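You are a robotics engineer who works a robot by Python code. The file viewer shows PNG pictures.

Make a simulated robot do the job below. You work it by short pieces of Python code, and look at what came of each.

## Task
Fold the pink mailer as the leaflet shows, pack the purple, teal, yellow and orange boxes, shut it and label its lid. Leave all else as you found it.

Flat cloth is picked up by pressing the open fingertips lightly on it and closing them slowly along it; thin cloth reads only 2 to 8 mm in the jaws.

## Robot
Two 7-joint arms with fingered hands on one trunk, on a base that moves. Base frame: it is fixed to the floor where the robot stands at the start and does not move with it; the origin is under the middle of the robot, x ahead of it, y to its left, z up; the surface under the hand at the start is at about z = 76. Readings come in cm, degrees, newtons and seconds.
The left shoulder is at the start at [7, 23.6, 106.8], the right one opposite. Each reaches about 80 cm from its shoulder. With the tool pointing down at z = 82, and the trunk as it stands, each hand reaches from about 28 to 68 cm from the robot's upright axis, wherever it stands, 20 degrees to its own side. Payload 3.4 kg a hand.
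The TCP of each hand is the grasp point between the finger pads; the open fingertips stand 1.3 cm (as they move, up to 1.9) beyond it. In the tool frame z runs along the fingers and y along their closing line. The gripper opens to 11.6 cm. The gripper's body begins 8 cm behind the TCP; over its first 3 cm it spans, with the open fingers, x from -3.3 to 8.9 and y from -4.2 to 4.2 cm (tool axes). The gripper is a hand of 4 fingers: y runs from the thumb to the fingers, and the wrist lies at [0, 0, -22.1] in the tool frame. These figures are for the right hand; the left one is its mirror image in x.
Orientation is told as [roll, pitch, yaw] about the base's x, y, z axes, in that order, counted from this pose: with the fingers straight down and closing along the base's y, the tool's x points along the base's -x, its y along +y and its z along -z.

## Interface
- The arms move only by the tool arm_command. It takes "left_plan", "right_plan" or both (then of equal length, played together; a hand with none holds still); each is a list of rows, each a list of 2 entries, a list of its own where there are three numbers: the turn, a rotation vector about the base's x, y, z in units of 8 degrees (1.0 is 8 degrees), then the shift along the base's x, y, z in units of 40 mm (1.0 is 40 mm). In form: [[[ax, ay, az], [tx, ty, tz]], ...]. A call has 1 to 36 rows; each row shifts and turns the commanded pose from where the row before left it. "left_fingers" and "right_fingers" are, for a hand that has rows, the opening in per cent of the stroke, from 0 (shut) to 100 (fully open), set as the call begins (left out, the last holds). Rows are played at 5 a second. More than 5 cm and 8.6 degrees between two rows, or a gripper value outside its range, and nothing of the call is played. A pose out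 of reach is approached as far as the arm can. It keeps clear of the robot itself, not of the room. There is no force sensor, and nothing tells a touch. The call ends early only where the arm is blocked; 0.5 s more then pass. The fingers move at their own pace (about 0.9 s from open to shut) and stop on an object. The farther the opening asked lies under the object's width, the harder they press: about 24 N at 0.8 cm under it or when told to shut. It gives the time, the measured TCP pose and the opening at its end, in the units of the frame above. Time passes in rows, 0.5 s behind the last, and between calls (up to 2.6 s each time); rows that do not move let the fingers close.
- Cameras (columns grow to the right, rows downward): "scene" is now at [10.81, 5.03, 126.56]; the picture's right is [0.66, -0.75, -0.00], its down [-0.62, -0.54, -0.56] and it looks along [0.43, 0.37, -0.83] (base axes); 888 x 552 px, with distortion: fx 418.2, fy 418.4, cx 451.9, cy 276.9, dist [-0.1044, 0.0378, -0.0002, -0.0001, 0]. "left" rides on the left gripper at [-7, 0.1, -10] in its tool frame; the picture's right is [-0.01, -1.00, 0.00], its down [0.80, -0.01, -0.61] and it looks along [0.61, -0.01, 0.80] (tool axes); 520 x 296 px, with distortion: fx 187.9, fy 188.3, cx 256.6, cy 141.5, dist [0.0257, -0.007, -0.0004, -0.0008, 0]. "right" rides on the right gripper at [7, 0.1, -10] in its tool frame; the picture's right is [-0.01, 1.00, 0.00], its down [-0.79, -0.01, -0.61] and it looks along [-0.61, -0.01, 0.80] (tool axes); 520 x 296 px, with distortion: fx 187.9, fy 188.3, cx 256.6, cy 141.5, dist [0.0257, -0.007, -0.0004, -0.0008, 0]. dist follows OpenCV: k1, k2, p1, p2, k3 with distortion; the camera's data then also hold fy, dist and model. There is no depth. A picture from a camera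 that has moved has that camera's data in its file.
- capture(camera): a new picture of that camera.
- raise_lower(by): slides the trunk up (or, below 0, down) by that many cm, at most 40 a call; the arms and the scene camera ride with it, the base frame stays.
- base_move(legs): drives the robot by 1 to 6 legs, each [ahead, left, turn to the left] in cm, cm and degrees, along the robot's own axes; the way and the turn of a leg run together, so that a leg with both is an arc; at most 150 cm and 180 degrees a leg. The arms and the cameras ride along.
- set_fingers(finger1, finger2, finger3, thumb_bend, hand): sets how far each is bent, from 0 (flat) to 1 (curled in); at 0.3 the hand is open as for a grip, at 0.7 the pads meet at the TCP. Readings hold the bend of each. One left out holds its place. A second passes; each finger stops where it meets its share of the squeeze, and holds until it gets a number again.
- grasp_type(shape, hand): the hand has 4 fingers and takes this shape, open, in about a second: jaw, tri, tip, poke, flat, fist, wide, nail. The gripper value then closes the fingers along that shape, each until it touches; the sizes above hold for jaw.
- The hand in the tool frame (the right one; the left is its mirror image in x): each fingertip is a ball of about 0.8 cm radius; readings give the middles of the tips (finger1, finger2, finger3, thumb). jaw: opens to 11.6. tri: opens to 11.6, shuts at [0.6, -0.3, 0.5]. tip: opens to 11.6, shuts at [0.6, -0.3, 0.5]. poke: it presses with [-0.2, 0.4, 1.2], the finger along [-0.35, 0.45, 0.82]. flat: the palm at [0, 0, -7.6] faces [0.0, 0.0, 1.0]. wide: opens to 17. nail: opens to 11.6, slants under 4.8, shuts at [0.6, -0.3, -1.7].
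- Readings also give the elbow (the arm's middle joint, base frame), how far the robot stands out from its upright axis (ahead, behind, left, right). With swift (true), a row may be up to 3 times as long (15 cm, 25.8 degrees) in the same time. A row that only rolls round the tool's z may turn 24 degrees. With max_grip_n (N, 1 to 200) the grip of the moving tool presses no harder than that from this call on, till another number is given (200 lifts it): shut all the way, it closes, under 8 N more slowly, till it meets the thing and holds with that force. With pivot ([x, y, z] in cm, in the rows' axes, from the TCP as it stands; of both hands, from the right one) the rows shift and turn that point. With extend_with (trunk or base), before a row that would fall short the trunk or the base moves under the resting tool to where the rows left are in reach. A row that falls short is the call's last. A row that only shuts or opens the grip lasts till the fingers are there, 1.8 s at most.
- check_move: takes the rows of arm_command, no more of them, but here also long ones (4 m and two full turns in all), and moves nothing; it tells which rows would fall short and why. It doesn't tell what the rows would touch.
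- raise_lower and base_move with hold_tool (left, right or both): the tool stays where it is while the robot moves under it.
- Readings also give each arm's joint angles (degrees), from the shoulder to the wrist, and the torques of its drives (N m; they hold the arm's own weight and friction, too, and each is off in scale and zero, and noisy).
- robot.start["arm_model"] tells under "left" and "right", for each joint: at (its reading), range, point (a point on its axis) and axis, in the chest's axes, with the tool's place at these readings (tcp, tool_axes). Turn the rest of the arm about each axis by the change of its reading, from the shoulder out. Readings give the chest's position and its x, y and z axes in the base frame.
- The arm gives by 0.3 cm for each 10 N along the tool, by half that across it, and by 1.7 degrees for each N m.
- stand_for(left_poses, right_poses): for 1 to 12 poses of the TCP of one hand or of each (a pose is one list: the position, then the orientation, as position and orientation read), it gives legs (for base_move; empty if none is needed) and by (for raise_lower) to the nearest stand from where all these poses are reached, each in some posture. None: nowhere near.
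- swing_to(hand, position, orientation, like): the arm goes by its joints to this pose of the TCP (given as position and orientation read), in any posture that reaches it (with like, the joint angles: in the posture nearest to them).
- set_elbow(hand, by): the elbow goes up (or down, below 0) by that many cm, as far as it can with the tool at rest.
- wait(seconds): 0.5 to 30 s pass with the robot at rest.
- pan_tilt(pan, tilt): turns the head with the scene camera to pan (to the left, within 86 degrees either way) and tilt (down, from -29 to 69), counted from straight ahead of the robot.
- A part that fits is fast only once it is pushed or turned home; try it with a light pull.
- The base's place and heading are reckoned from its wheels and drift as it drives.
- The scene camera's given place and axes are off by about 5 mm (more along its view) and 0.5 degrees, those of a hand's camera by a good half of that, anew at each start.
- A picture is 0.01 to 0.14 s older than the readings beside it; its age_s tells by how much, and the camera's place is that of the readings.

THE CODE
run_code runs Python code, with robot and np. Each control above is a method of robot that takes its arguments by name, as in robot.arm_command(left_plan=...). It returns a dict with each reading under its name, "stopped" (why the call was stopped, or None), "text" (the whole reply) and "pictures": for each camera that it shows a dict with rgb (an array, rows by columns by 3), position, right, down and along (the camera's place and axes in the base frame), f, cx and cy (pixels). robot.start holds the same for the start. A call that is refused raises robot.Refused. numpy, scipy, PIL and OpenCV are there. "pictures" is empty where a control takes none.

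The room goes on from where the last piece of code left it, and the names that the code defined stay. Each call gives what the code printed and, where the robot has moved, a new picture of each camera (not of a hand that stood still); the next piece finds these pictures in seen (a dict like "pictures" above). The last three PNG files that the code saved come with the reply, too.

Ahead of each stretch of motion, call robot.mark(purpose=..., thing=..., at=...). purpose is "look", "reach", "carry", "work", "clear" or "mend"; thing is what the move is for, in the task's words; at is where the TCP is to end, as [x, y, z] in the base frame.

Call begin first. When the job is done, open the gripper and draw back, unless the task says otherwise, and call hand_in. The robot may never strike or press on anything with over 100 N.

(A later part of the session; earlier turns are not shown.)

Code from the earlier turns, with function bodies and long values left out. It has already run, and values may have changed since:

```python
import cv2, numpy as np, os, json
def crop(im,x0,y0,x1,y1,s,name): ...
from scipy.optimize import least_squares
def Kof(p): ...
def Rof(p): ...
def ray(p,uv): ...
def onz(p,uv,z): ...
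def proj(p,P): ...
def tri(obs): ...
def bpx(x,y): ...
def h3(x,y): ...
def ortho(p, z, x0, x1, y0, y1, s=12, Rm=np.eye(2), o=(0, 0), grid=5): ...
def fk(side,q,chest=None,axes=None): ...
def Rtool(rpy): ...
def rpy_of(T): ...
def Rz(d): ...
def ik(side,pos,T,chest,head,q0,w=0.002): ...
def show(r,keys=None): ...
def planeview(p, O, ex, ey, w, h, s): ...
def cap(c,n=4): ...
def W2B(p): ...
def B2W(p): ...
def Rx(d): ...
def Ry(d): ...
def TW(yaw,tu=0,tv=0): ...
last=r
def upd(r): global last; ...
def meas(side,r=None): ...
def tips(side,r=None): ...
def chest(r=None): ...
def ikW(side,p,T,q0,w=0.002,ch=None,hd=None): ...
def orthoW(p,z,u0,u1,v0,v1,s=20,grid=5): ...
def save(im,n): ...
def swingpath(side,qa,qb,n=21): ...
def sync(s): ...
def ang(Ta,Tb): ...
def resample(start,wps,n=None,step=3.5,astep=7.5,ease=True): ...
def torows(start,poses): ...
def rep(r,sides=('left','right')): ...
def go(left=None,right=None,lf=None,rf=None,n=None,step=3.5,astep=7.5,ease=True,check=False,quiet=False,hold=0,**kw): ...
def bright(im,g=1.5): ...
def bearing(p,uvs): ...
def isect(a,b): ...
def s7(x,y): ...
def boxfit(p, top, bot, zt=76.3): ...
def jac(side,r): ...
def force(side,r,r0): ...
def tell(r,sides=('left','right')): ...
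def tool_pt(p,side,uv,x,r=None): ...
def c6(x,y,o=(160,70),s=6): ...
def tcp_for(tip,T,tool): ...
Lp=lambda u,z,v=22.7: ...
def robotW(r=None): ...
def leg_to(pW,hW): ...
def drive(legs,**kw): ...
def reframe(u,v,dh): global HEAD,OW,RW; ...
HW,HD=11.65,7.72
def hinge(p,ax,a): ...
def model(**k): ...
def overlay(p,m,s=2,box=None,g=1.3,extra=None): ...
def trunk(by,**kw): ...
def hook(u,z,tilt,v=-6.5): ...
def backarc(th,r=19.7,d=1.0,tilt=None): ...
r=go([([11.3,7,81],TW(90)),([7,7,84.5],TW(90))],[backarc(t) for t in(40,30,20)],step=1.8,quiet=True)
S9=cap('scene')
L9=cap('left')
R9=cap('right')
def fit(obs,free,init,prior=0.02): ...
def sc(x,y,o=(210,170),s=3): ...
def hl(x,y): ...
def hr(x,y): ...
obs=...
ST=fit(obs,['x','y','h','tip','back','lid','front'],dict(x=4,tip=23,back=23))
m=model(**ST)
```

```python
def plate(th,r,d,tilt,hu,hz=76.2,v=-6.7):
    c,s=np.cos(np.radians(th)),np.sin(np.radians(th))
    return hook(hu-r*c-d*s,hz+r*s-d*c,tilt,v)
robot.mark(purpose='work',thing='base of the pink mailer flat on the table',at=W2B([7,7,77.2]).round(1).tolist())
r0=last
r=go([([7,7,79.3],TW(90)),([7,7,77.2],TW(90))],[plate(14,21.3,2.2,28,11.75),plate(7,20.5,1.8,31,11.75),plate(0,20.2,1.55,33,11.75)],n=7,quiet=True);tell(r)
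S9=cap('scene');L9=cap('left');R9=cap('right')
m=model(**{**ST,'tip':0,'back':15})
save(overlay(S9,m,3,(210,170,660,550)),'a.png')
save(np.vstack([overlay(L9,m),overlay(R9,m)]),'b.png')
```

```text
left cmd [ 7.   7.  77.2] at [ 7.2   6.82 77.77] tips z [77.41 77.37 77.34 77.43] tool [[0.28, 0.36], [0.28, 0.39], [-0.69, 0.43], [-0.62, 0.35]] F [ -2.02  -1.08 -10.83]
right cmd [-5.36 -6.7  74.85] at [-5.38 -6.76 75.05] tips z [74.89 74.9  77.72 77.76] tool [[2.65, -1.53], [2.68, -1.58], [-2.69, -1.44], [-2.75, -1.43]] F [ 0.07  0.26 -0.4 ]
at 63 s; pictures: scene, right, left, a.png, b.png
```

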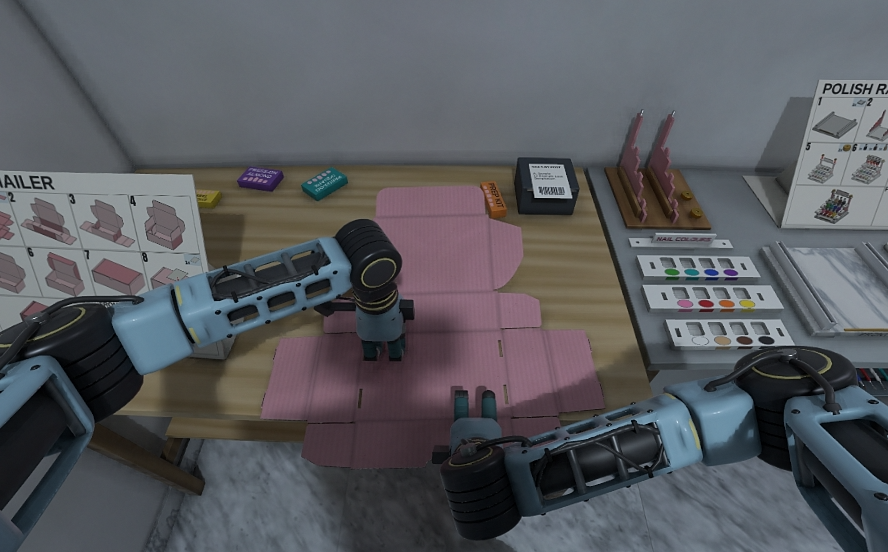

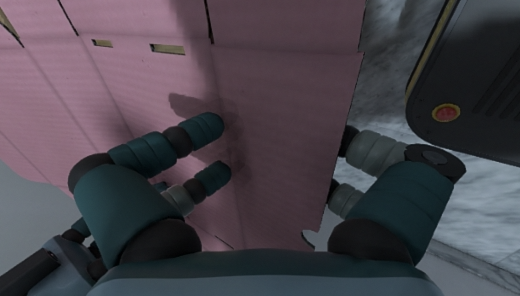

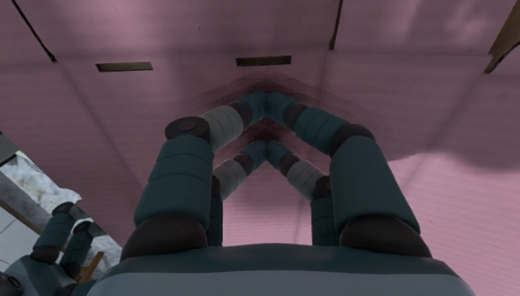

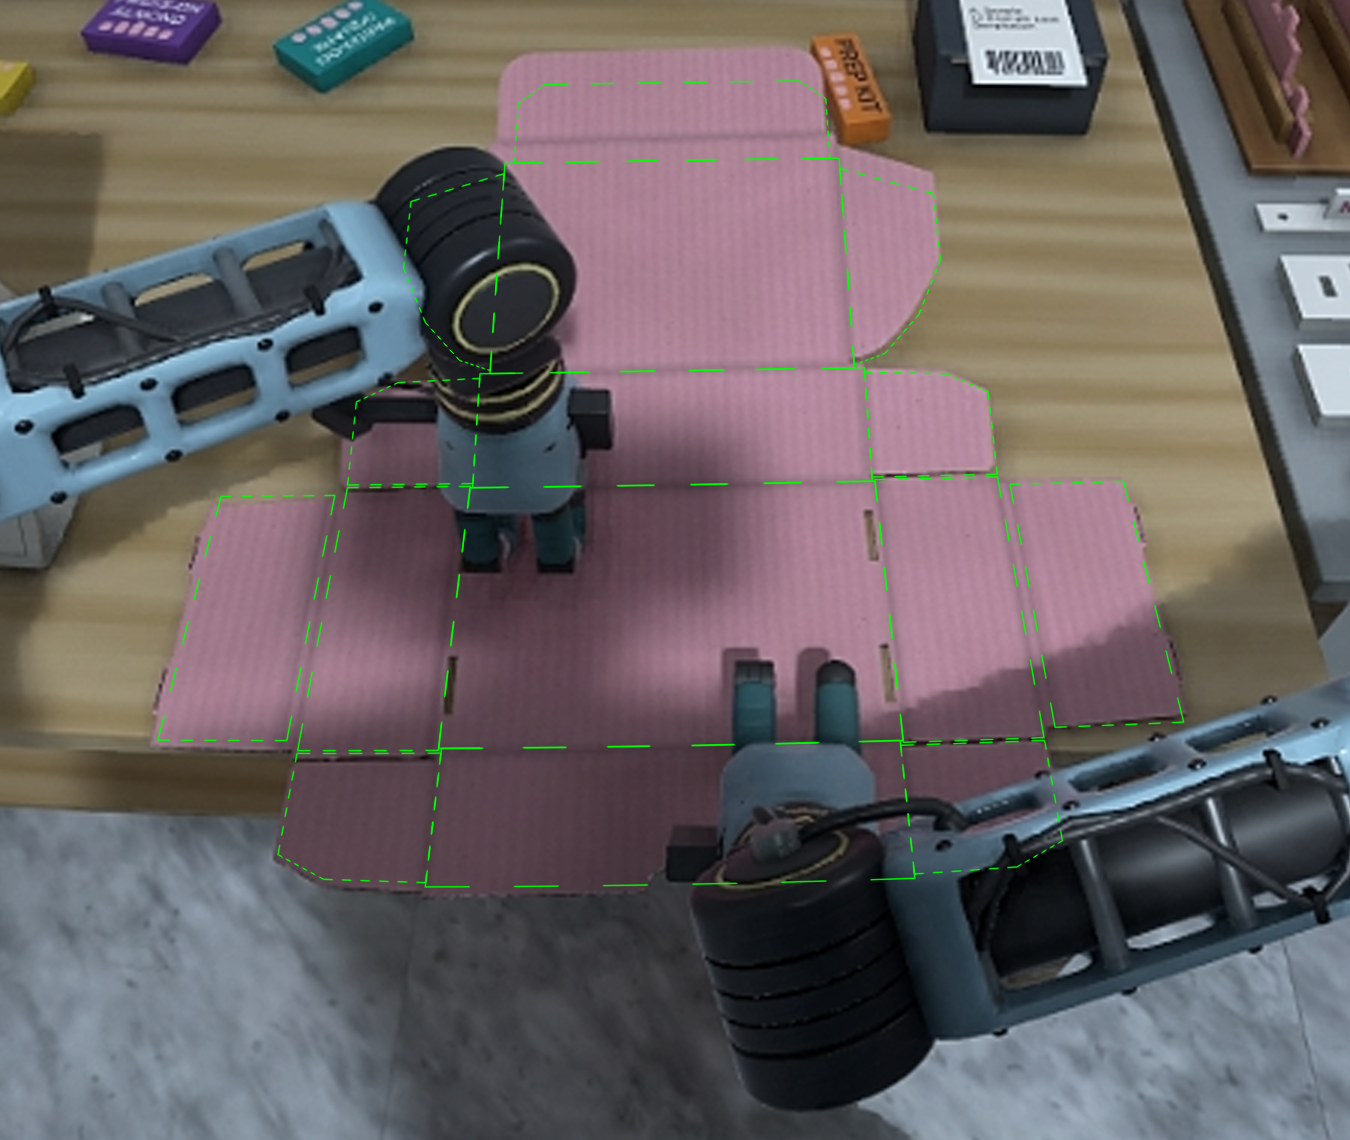

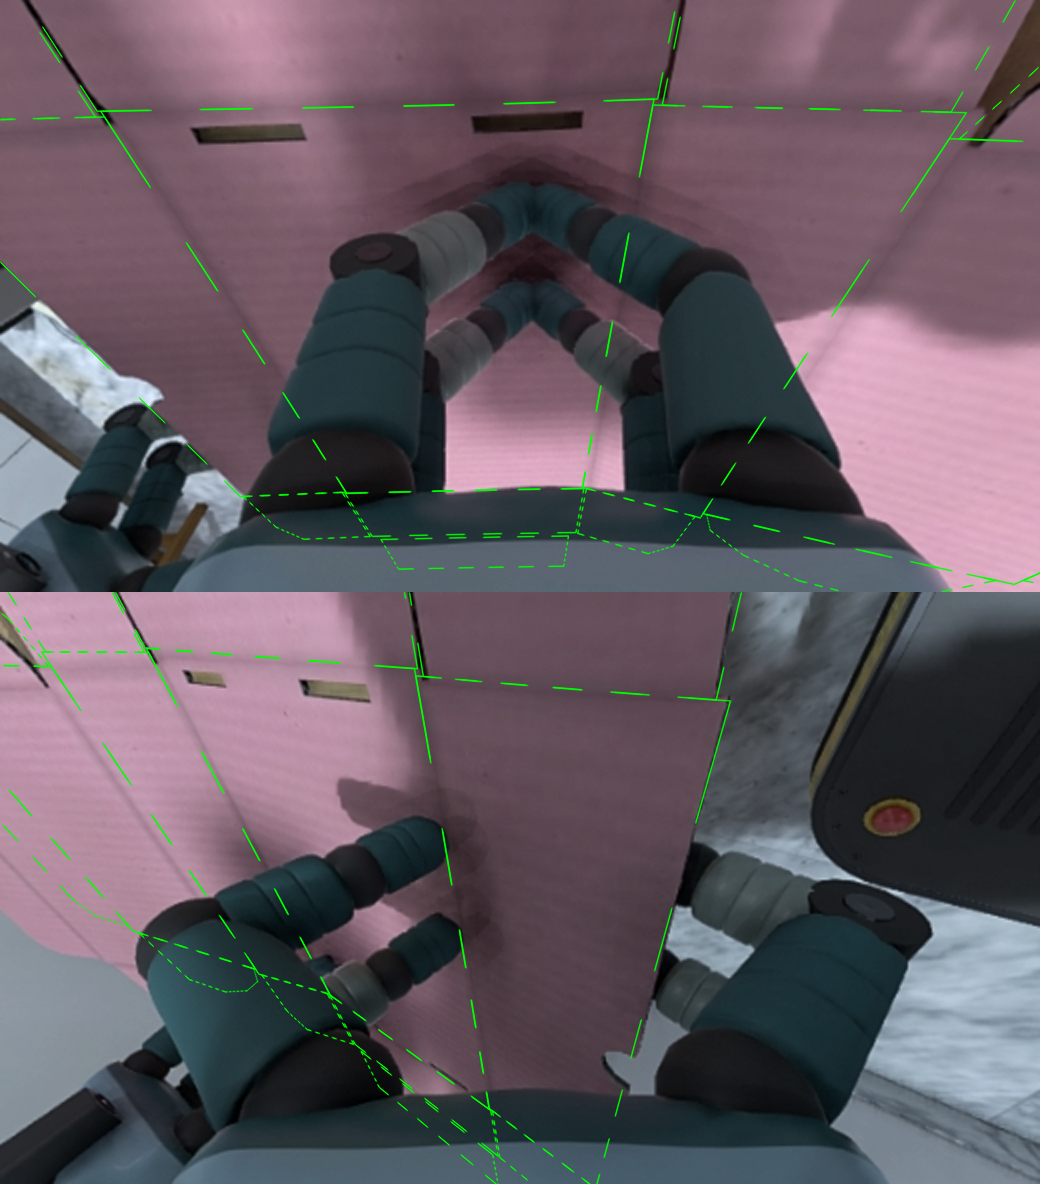

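```python
def farc(th,r=4.9,d=1.05,tilt=None): return plate(th,r,d,33*max(0,1-th/110) if tilt is None else tilt,-3.65)
robot.mark(purpose='work',thing='front wall of the pink mailer',at=W2B(farc(140)[0]).round(1).tolist())
r=go(None,[farc(t) for t in range(5,141,15)],step=1.2,quiet=True);tell(r)
S9=cap('scene');L9=cap('left');R9=cap('right')
ST.update(tip=0,back=19,lid=0,front=140,x=3.75)
m=model(**ST)
save(overlay(S9,m,3,(210,170,660,550)),'a.png')
save(np.vstack([overlay(L9,m),overlay(R9,m)]),'b.png')
```

```text
left cmd [ 7.   7.  77.2] at [ 7.29  6.82 77.87] tips z [77.5  77.63 77.37 77.47] tool [[0.28, 0.36], [0.11, 0.24], [-0.81, 0.51], [-0.8, 0.41]] F [ -3.93  -0.11 -11.29]
right cmd [ 2.13 -6.7  78.63] at [ 1.97 -7.06 78.78] tips z [80.31 80.38 80.22 80.21] tool [[2.65, -1.53], [2.57, -1.6], [-2.69, -1.44], [-2.75, -1.43]] F [4.18 3.27 7.12]
at 65 s; pictures: scene, right, a.png, b.png
```

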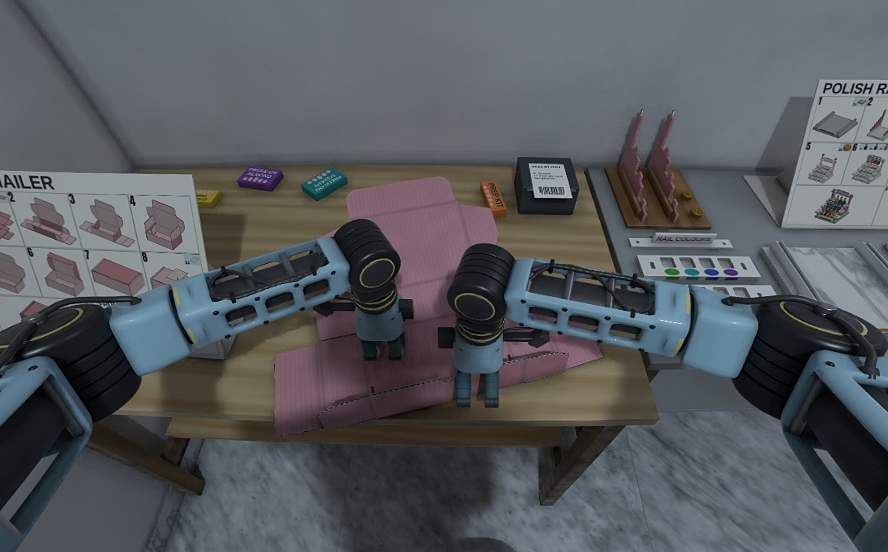

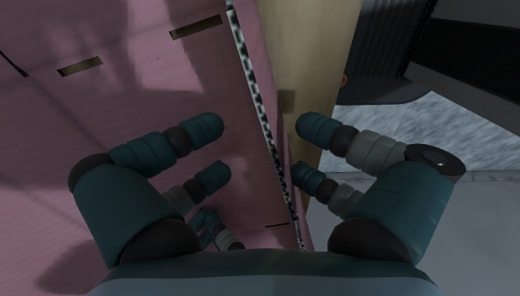

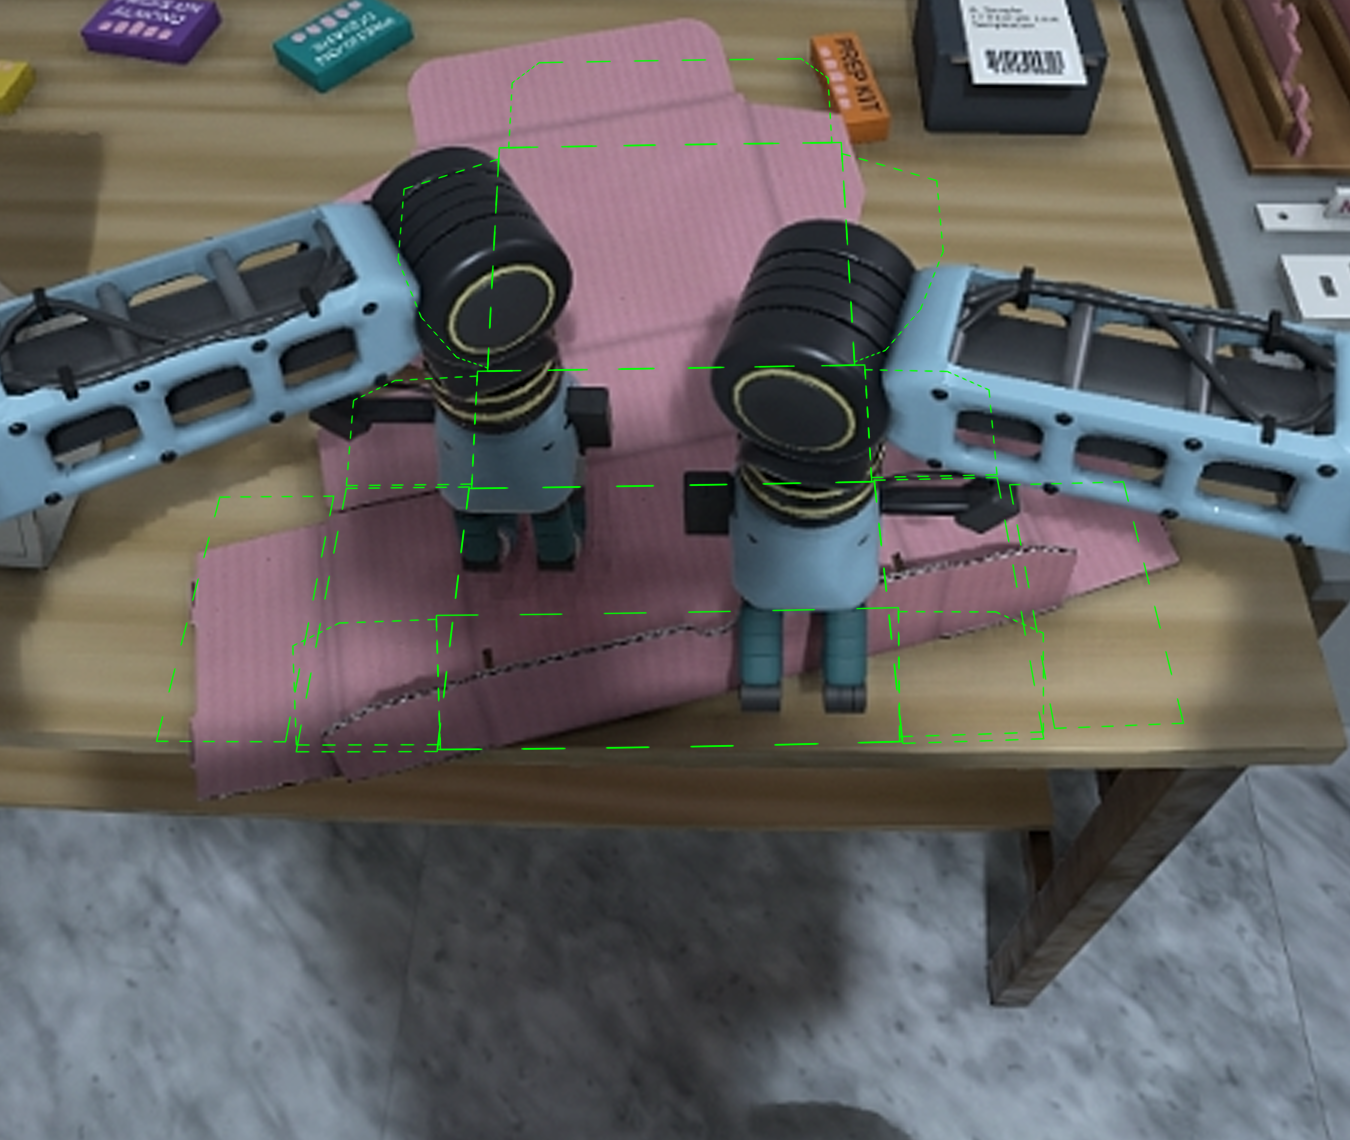

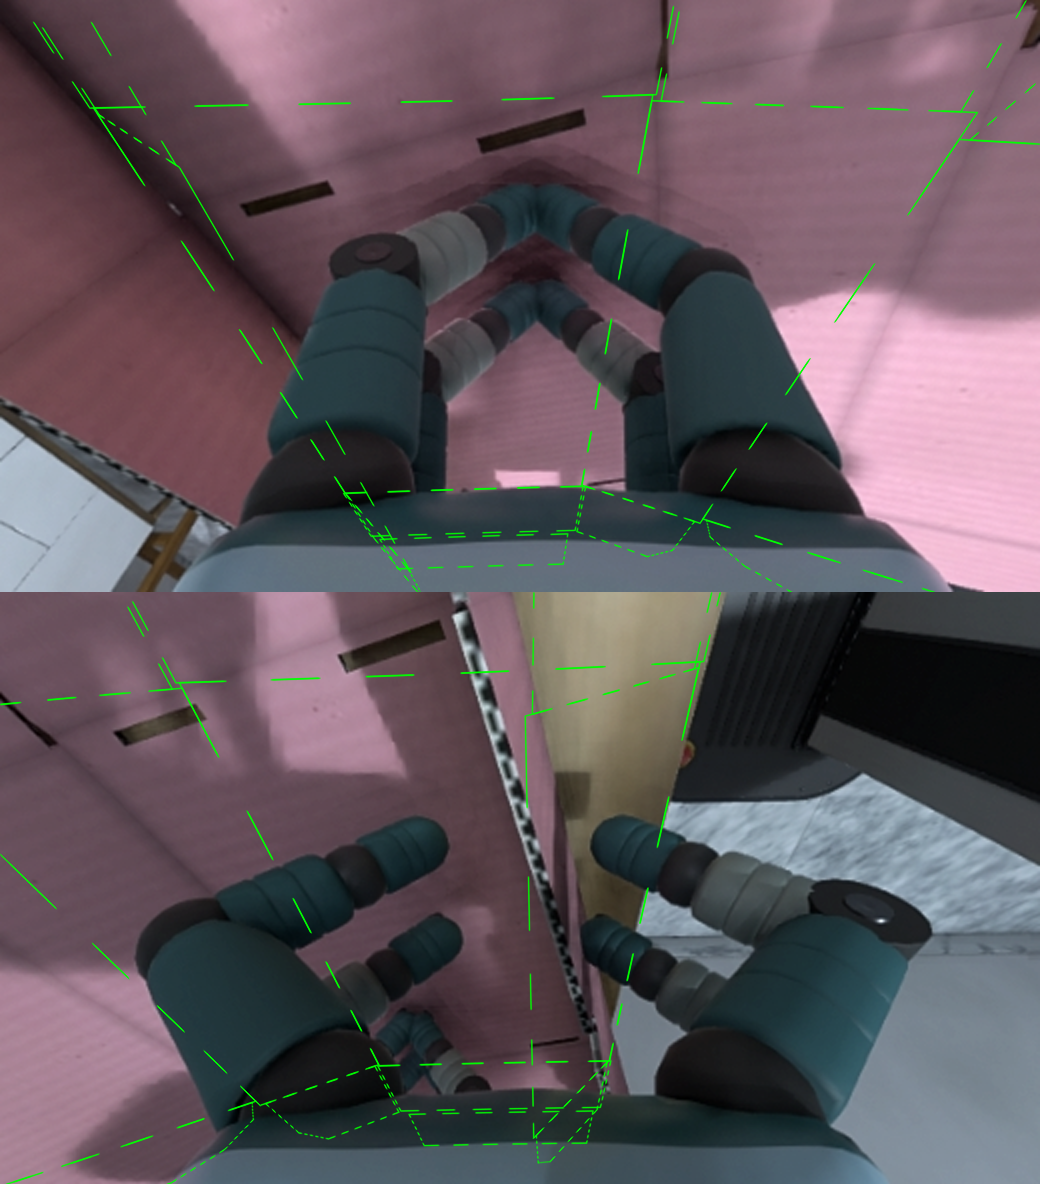

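```python
obs=[(S9,'iL',1,sc(199,800)),(S9,'iL',2,sc(199,551)),(S9,'iR',1,sc(1180,563)),(S9,'lid',2,sc(745,95)),(S9,'oL',2,sc(333,512)),(S9,'eFR',1,sc(1062,604)),(S9,'eFR',2,sc(1076,551)),(S9,'eFL',2,sc(322,737)),
(L9,'base',3,hl(664,70)),(L9,'base',0,hl(178,212)),(R9,'base',2,hr(55,742))]
ST=fit(obs,['x','y','h','back','front'],{**ST,'front':92,'h':13})
m=model(**ST);print(m['front'],tips('right'),tips('left'))
save(overlay(S9,m,3,(210,170,660,550)),'a.png')
```

```text
{'x': 6.6, 'tip': 0, 'back': 19.6, 'y': -0.9, 'h': 15.4, 'lid': 0, 'front': 89.9} res [1.3 1.2 1.8 0.7 0.5 1.5 1.2 1.3 3.6 4.9 8.3]
[[ -3.9    8.14  76.17]
 [ -3.91   8.13  82.97]
 [  2.2  -14.04  82.97]
 [  2.21 -14.04  76.17]] [[-0.67 -9.07 80.31]
 [-0.61 -5.24 80.38]
 [ 4.65 -5.14 80.22]
 [ 4.73 -8.92 80.21]] [[ 7.01  8.7  77.5 ]
 [ 7.19  4.93 77.63]
 [ 8.11  4.91 77.37]
 [ 8.09  8.66 77.47]]
at 65 s; pictures: a.png
```

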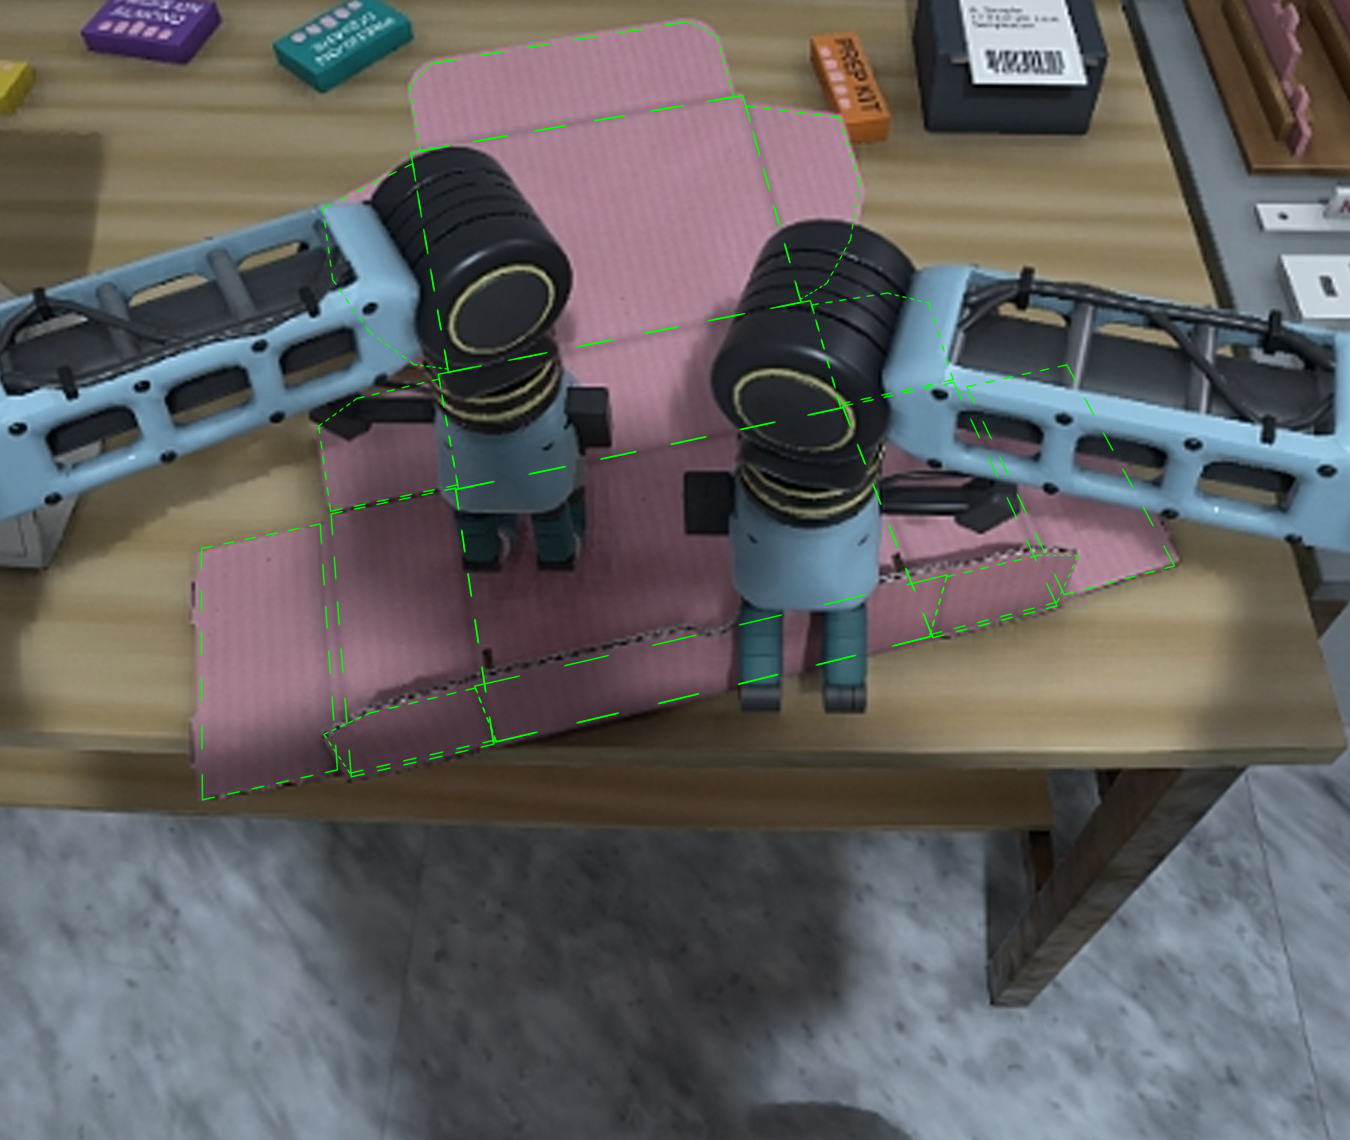

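```python
def Fp(p,st_=None):
    s=st_ or ST;return np.array([s['x'],s['y'],0])+Rz(s['h'])@np.array(p,float)
def Fi(p,st_=None):
    s=st_ or ST;return (np.array(p,float)-[s['x'],s['y'],0])@Rz(s['h'])
def F(pose,st_=None):
    s=st_ or ST;return (Fp(pose[0],s),Rz(s['h'])@pose[1])
def farc(th,r=5.7,d=1.0,v=-5.6): return F(plate(th,r,d,0,-HD,v=v))
robot.mark(purpose='work',thing='front wall of the pink mailer',at=W2B(farc(138)[0]).round(1).tolist())
r=go([([7,7,76.7],TW(90))],[farc(88)],n=3,quiet=True);tell(r)
r=go(None,[farc(t) for t in (100,112,125,138)],step=0.9,quiet=True);tell(r)
S9=cap('scene');L9=cap('left');R9=cap('right')
m=model(**{**ST,'front':138})
save(overlay(S9,m,3,(210,170,660,550)),'a.png')
save(np.vstack([overlay(L9,m),overlay(R9,m)]),'b.png')
```

```text
left cmd [ 7.   7.  76.7] at [ 7.37  7.   77.72] tips z [77.34 77.53 77.25 77.31] tool [[0.28, 0.36], [0.26, 0.21], [-0.81, 0.51], [-0.8, 0.41]] F [ -4.45  -0.31 -23.71]
right cmd [ 2.09 -7.95 80.34] at [ 1.94 -8.14 80.43] tips z [81.95 81.99 81.88 81.86] tool [[2.65, -1.53], [2.74, -1.56], [-2.69, -1.44], [-2.75, -1.43]] F [ 2.18 -0.8   7.3 ]
left cmd [ 7.   7.  76.7] at [ 7.37  7.   77.72] tips z [77.34 77.53 77.25 77.31] tool [[0.28, 0.36], [0.26, 0.21], [-0.81, 0.51], [-0.8, 0.41]] F [ -4.5   -0.44 -23.2 ]
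right cmd [ 6.69 -6.68 79.24] at [ 6.68 -6.87 79.42] tips z [80.95 80.98 80.86 80.85] tool [[2.65, -1.53], [2.74, -1.56], [-2.69, -1.44], [-2.75, -1.43]] F [4.5  1.46 5.4 ]
at 68 s; pictures: scene, right, a.png, b.png
```

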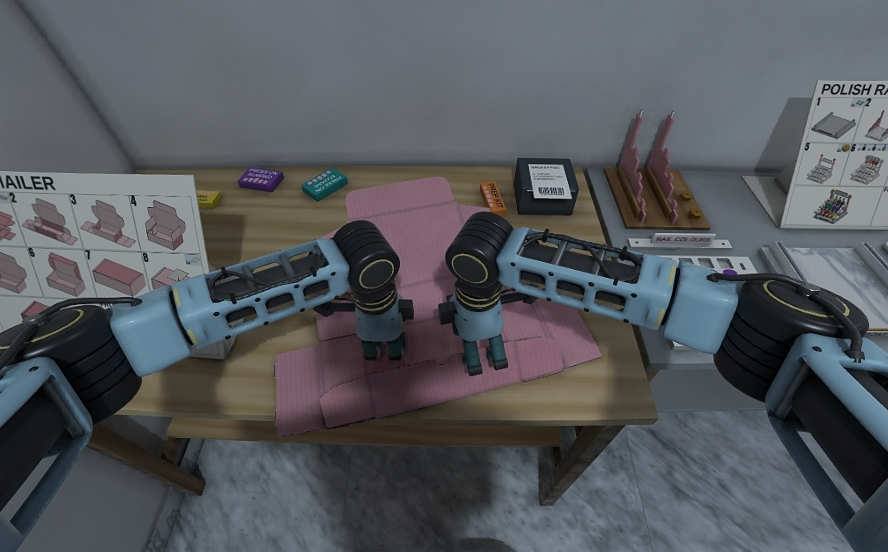

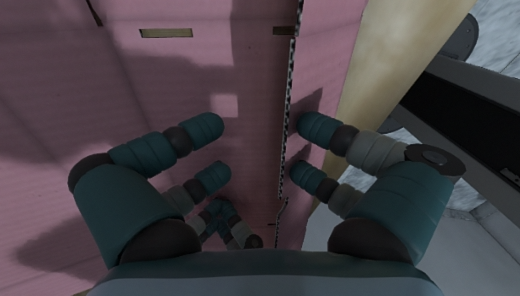

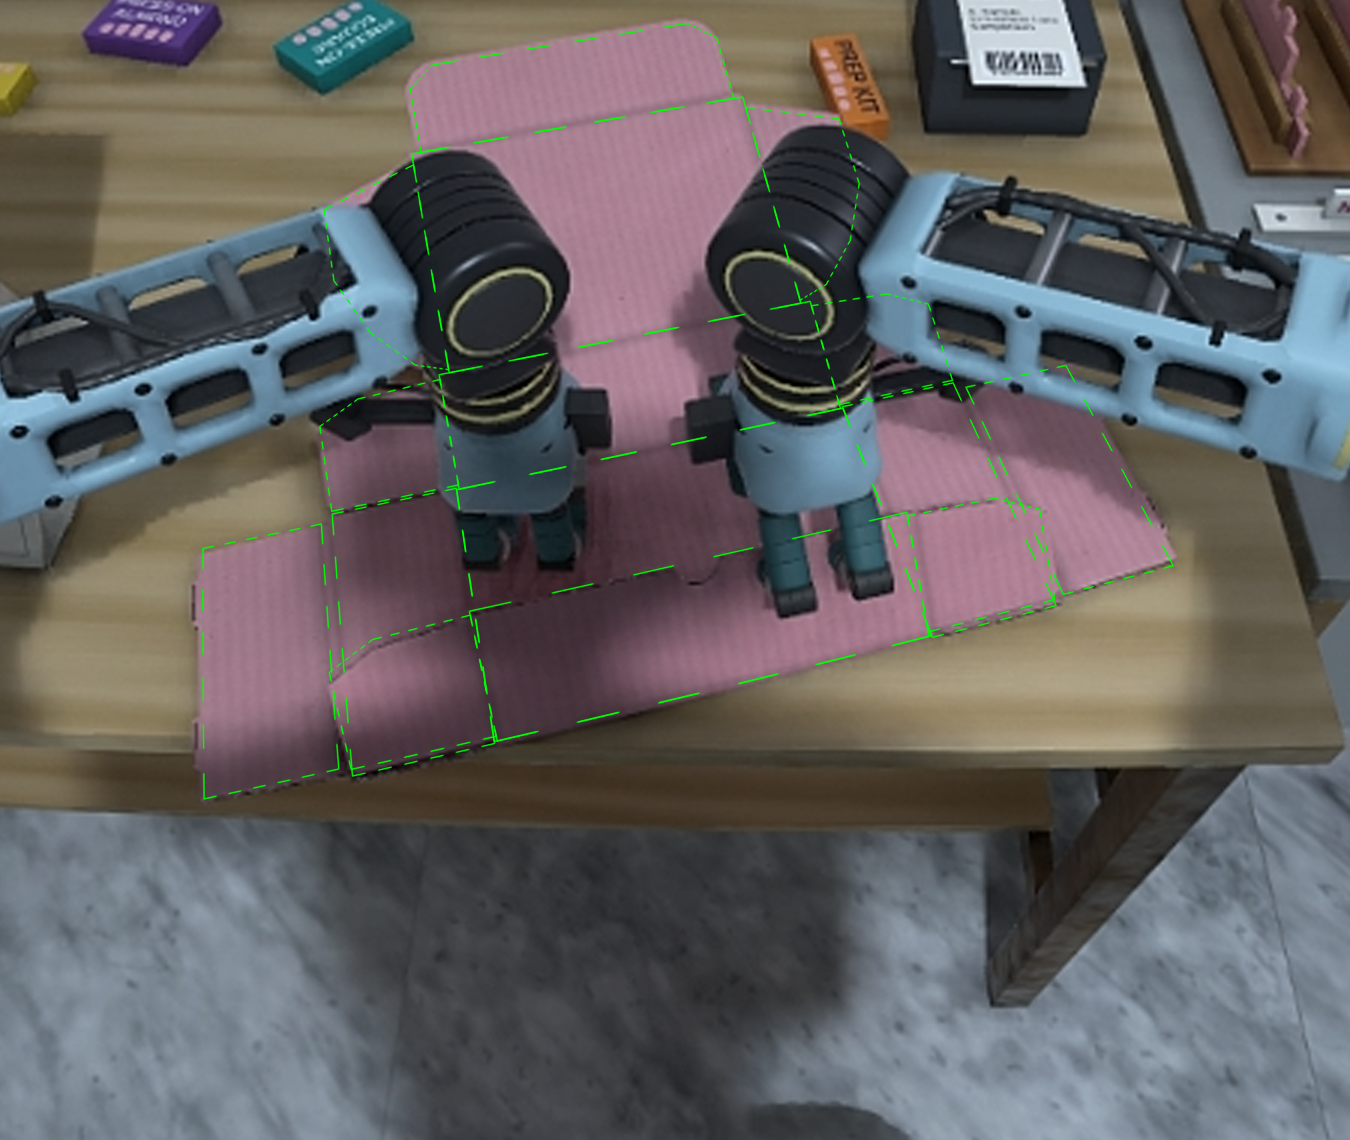

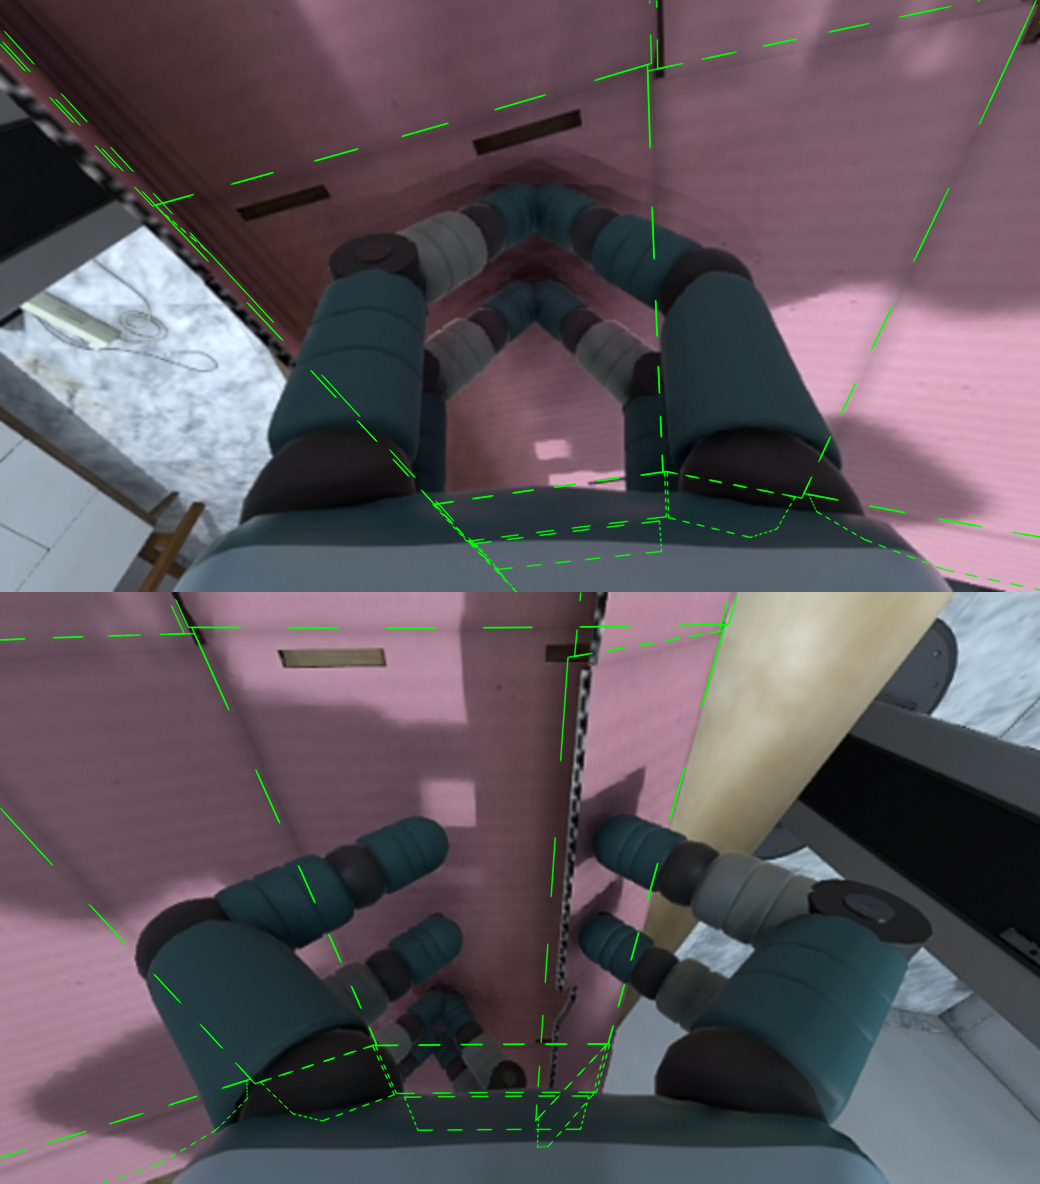

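```python
up1=F(hook(-8.6,85.5,0,-6))
robot.mark(purpose='clear',thing='front wall of the pink mailer',at=W2B(up1[0]).round(1).tolist())
r=go(None,[farc(118,6.2),farc(98,6.8),up1],step=1.4,quiet=True);tell(r)
S9=cap('scene');L9=cap('left');R9=cap('right')
m=model(**{**ST,'front':90})
save(overlay(S9,m,3,(210,170,660,550)),'a.png')
save(np.vstack([overlay(L9,m),overlay(R9,m)]),'b.png')
```

```text
left cmd [ 7.   7.  76.7] at [ 7.38  7.   77.72] tips z [77.34 77.53 77.33 77.31] tool [[0.28, 0.36], [0.26, 0.21], [-0.68, 0.42], [-0.8, 0.41]] F [ -3.91  -0.36 -23.19]
right cmd [ 2.51 -8.25 83.98] at [ 2.3  -8.58 84.12] tips z [85.64 85.68 85.57 85.55] tool [[2.65, -1.53], [2.74, -1.56], [-2.69, -1.44], [-2.75, -1.43]] F [ 0.21 -0.2   6.36]
at 70 s; pictures: scene, right, a.png, b.png
```

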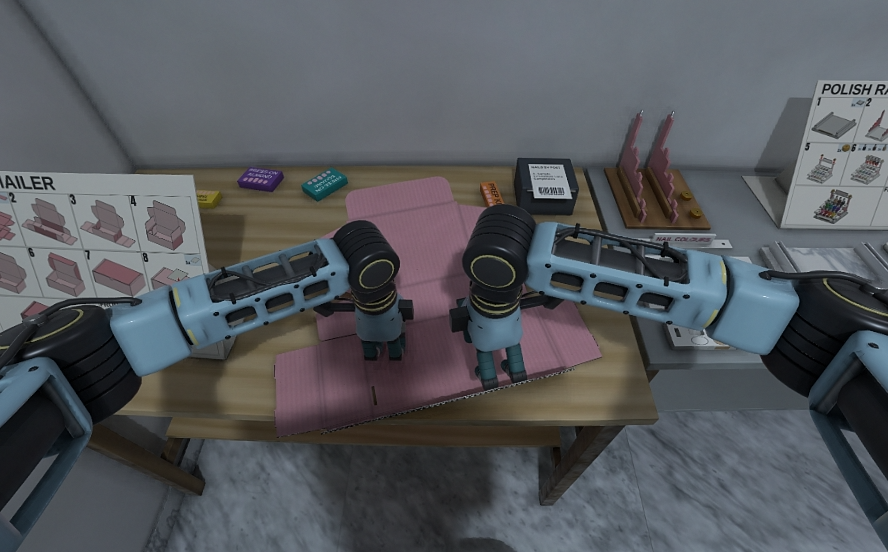

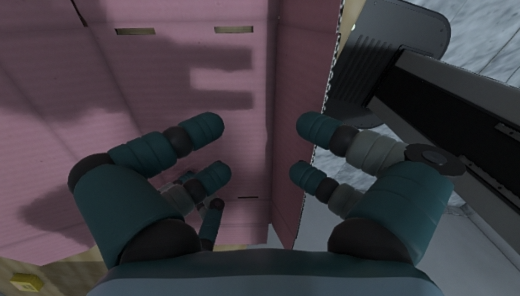

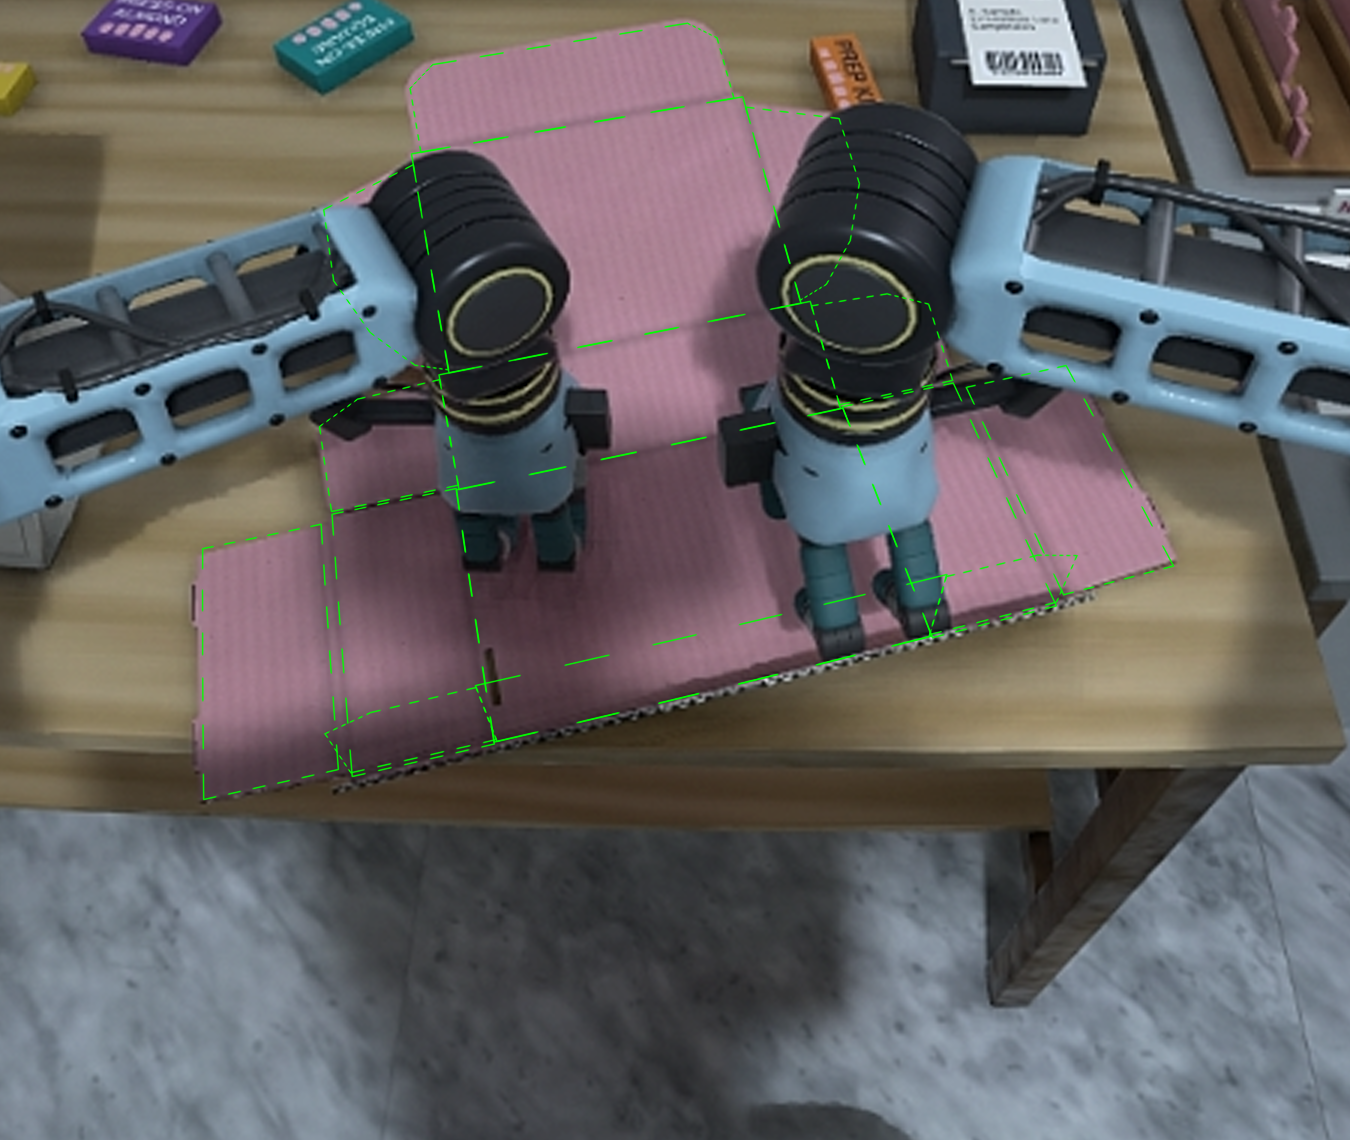

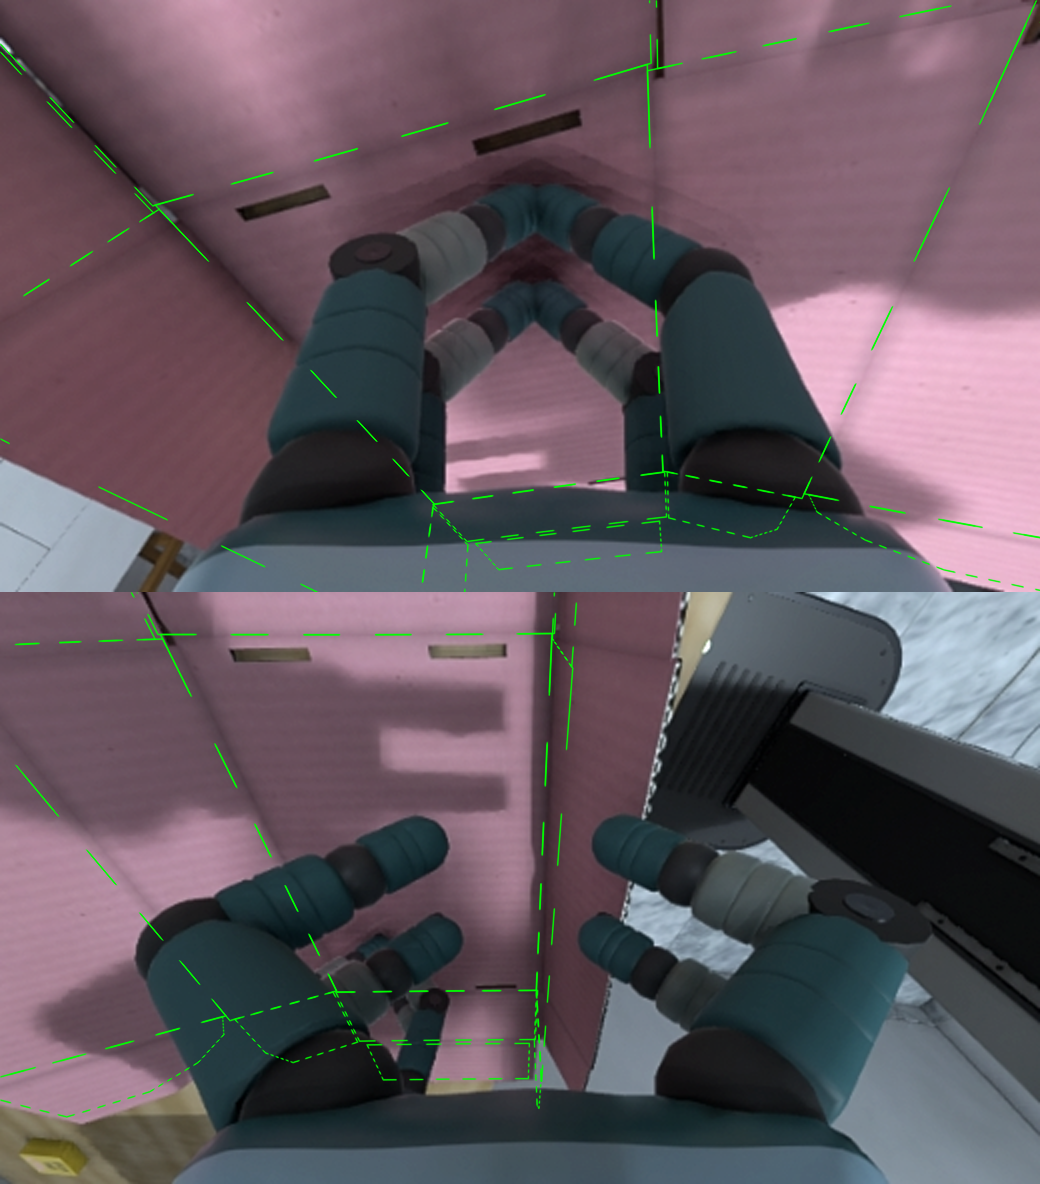

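```python
print(fit([(R9,'front',2,hr(679,658)),(S9,'eFL',2,sc(333,792)),(S9,'eFR',2,sc(1095,596))],['front'],{**ST,'front':62})['front'])
robot.mark(purpose='work',thing='front wall of the pink mailer',at=W2B(farc(160)[0]).round(1).tolist())
r=go(None,[F(hook(-12.4,84,0,-5.8)),F(hook(-12.4,81,0,-5.6))]+[farc(t,5.6) for t in (66,80,95,110,125,140,150,160)],step=1.5,quiet=True);tell(r)
S9=cap('scene');L9=cap('left');R9=cap('right')
m=model(**{**ST,'front':160})
save(np.vstack([overlay(L9,m),overlay(R9,m)]),'b.png')
```

```text
{'x': 6.6, 'tip': 0, 'back': 19.6, 'y': -0.9, 'h': 15.4, 'lid': 0, 'front': 63.7} res [1.7 2.  1.4]
63.7
left cmd [ 7.   7.  76.7] at [ 7.31  6.87 77.63] tips z [77.25 77.43 77.11 77.23] tool [[0.28, 0.36], [0.26, 0.21], [-0.82, 0.55], [-0.8, 0.41]] F [ -6.64  -2.83 -19.52]
right cmd [ 7.99 -6.33 77.54] at [ 7.42 -6.56 78.39] tips z [79.89 79.89 79.82 79.76] tool [[2.83, -1.48], [2.88, -1.44], [-2.69, -1.44], [-2.75, -1.43]] F [ 20.39  10.14 -13.51]
at 74 s; pictures: scene, right, b.png
```

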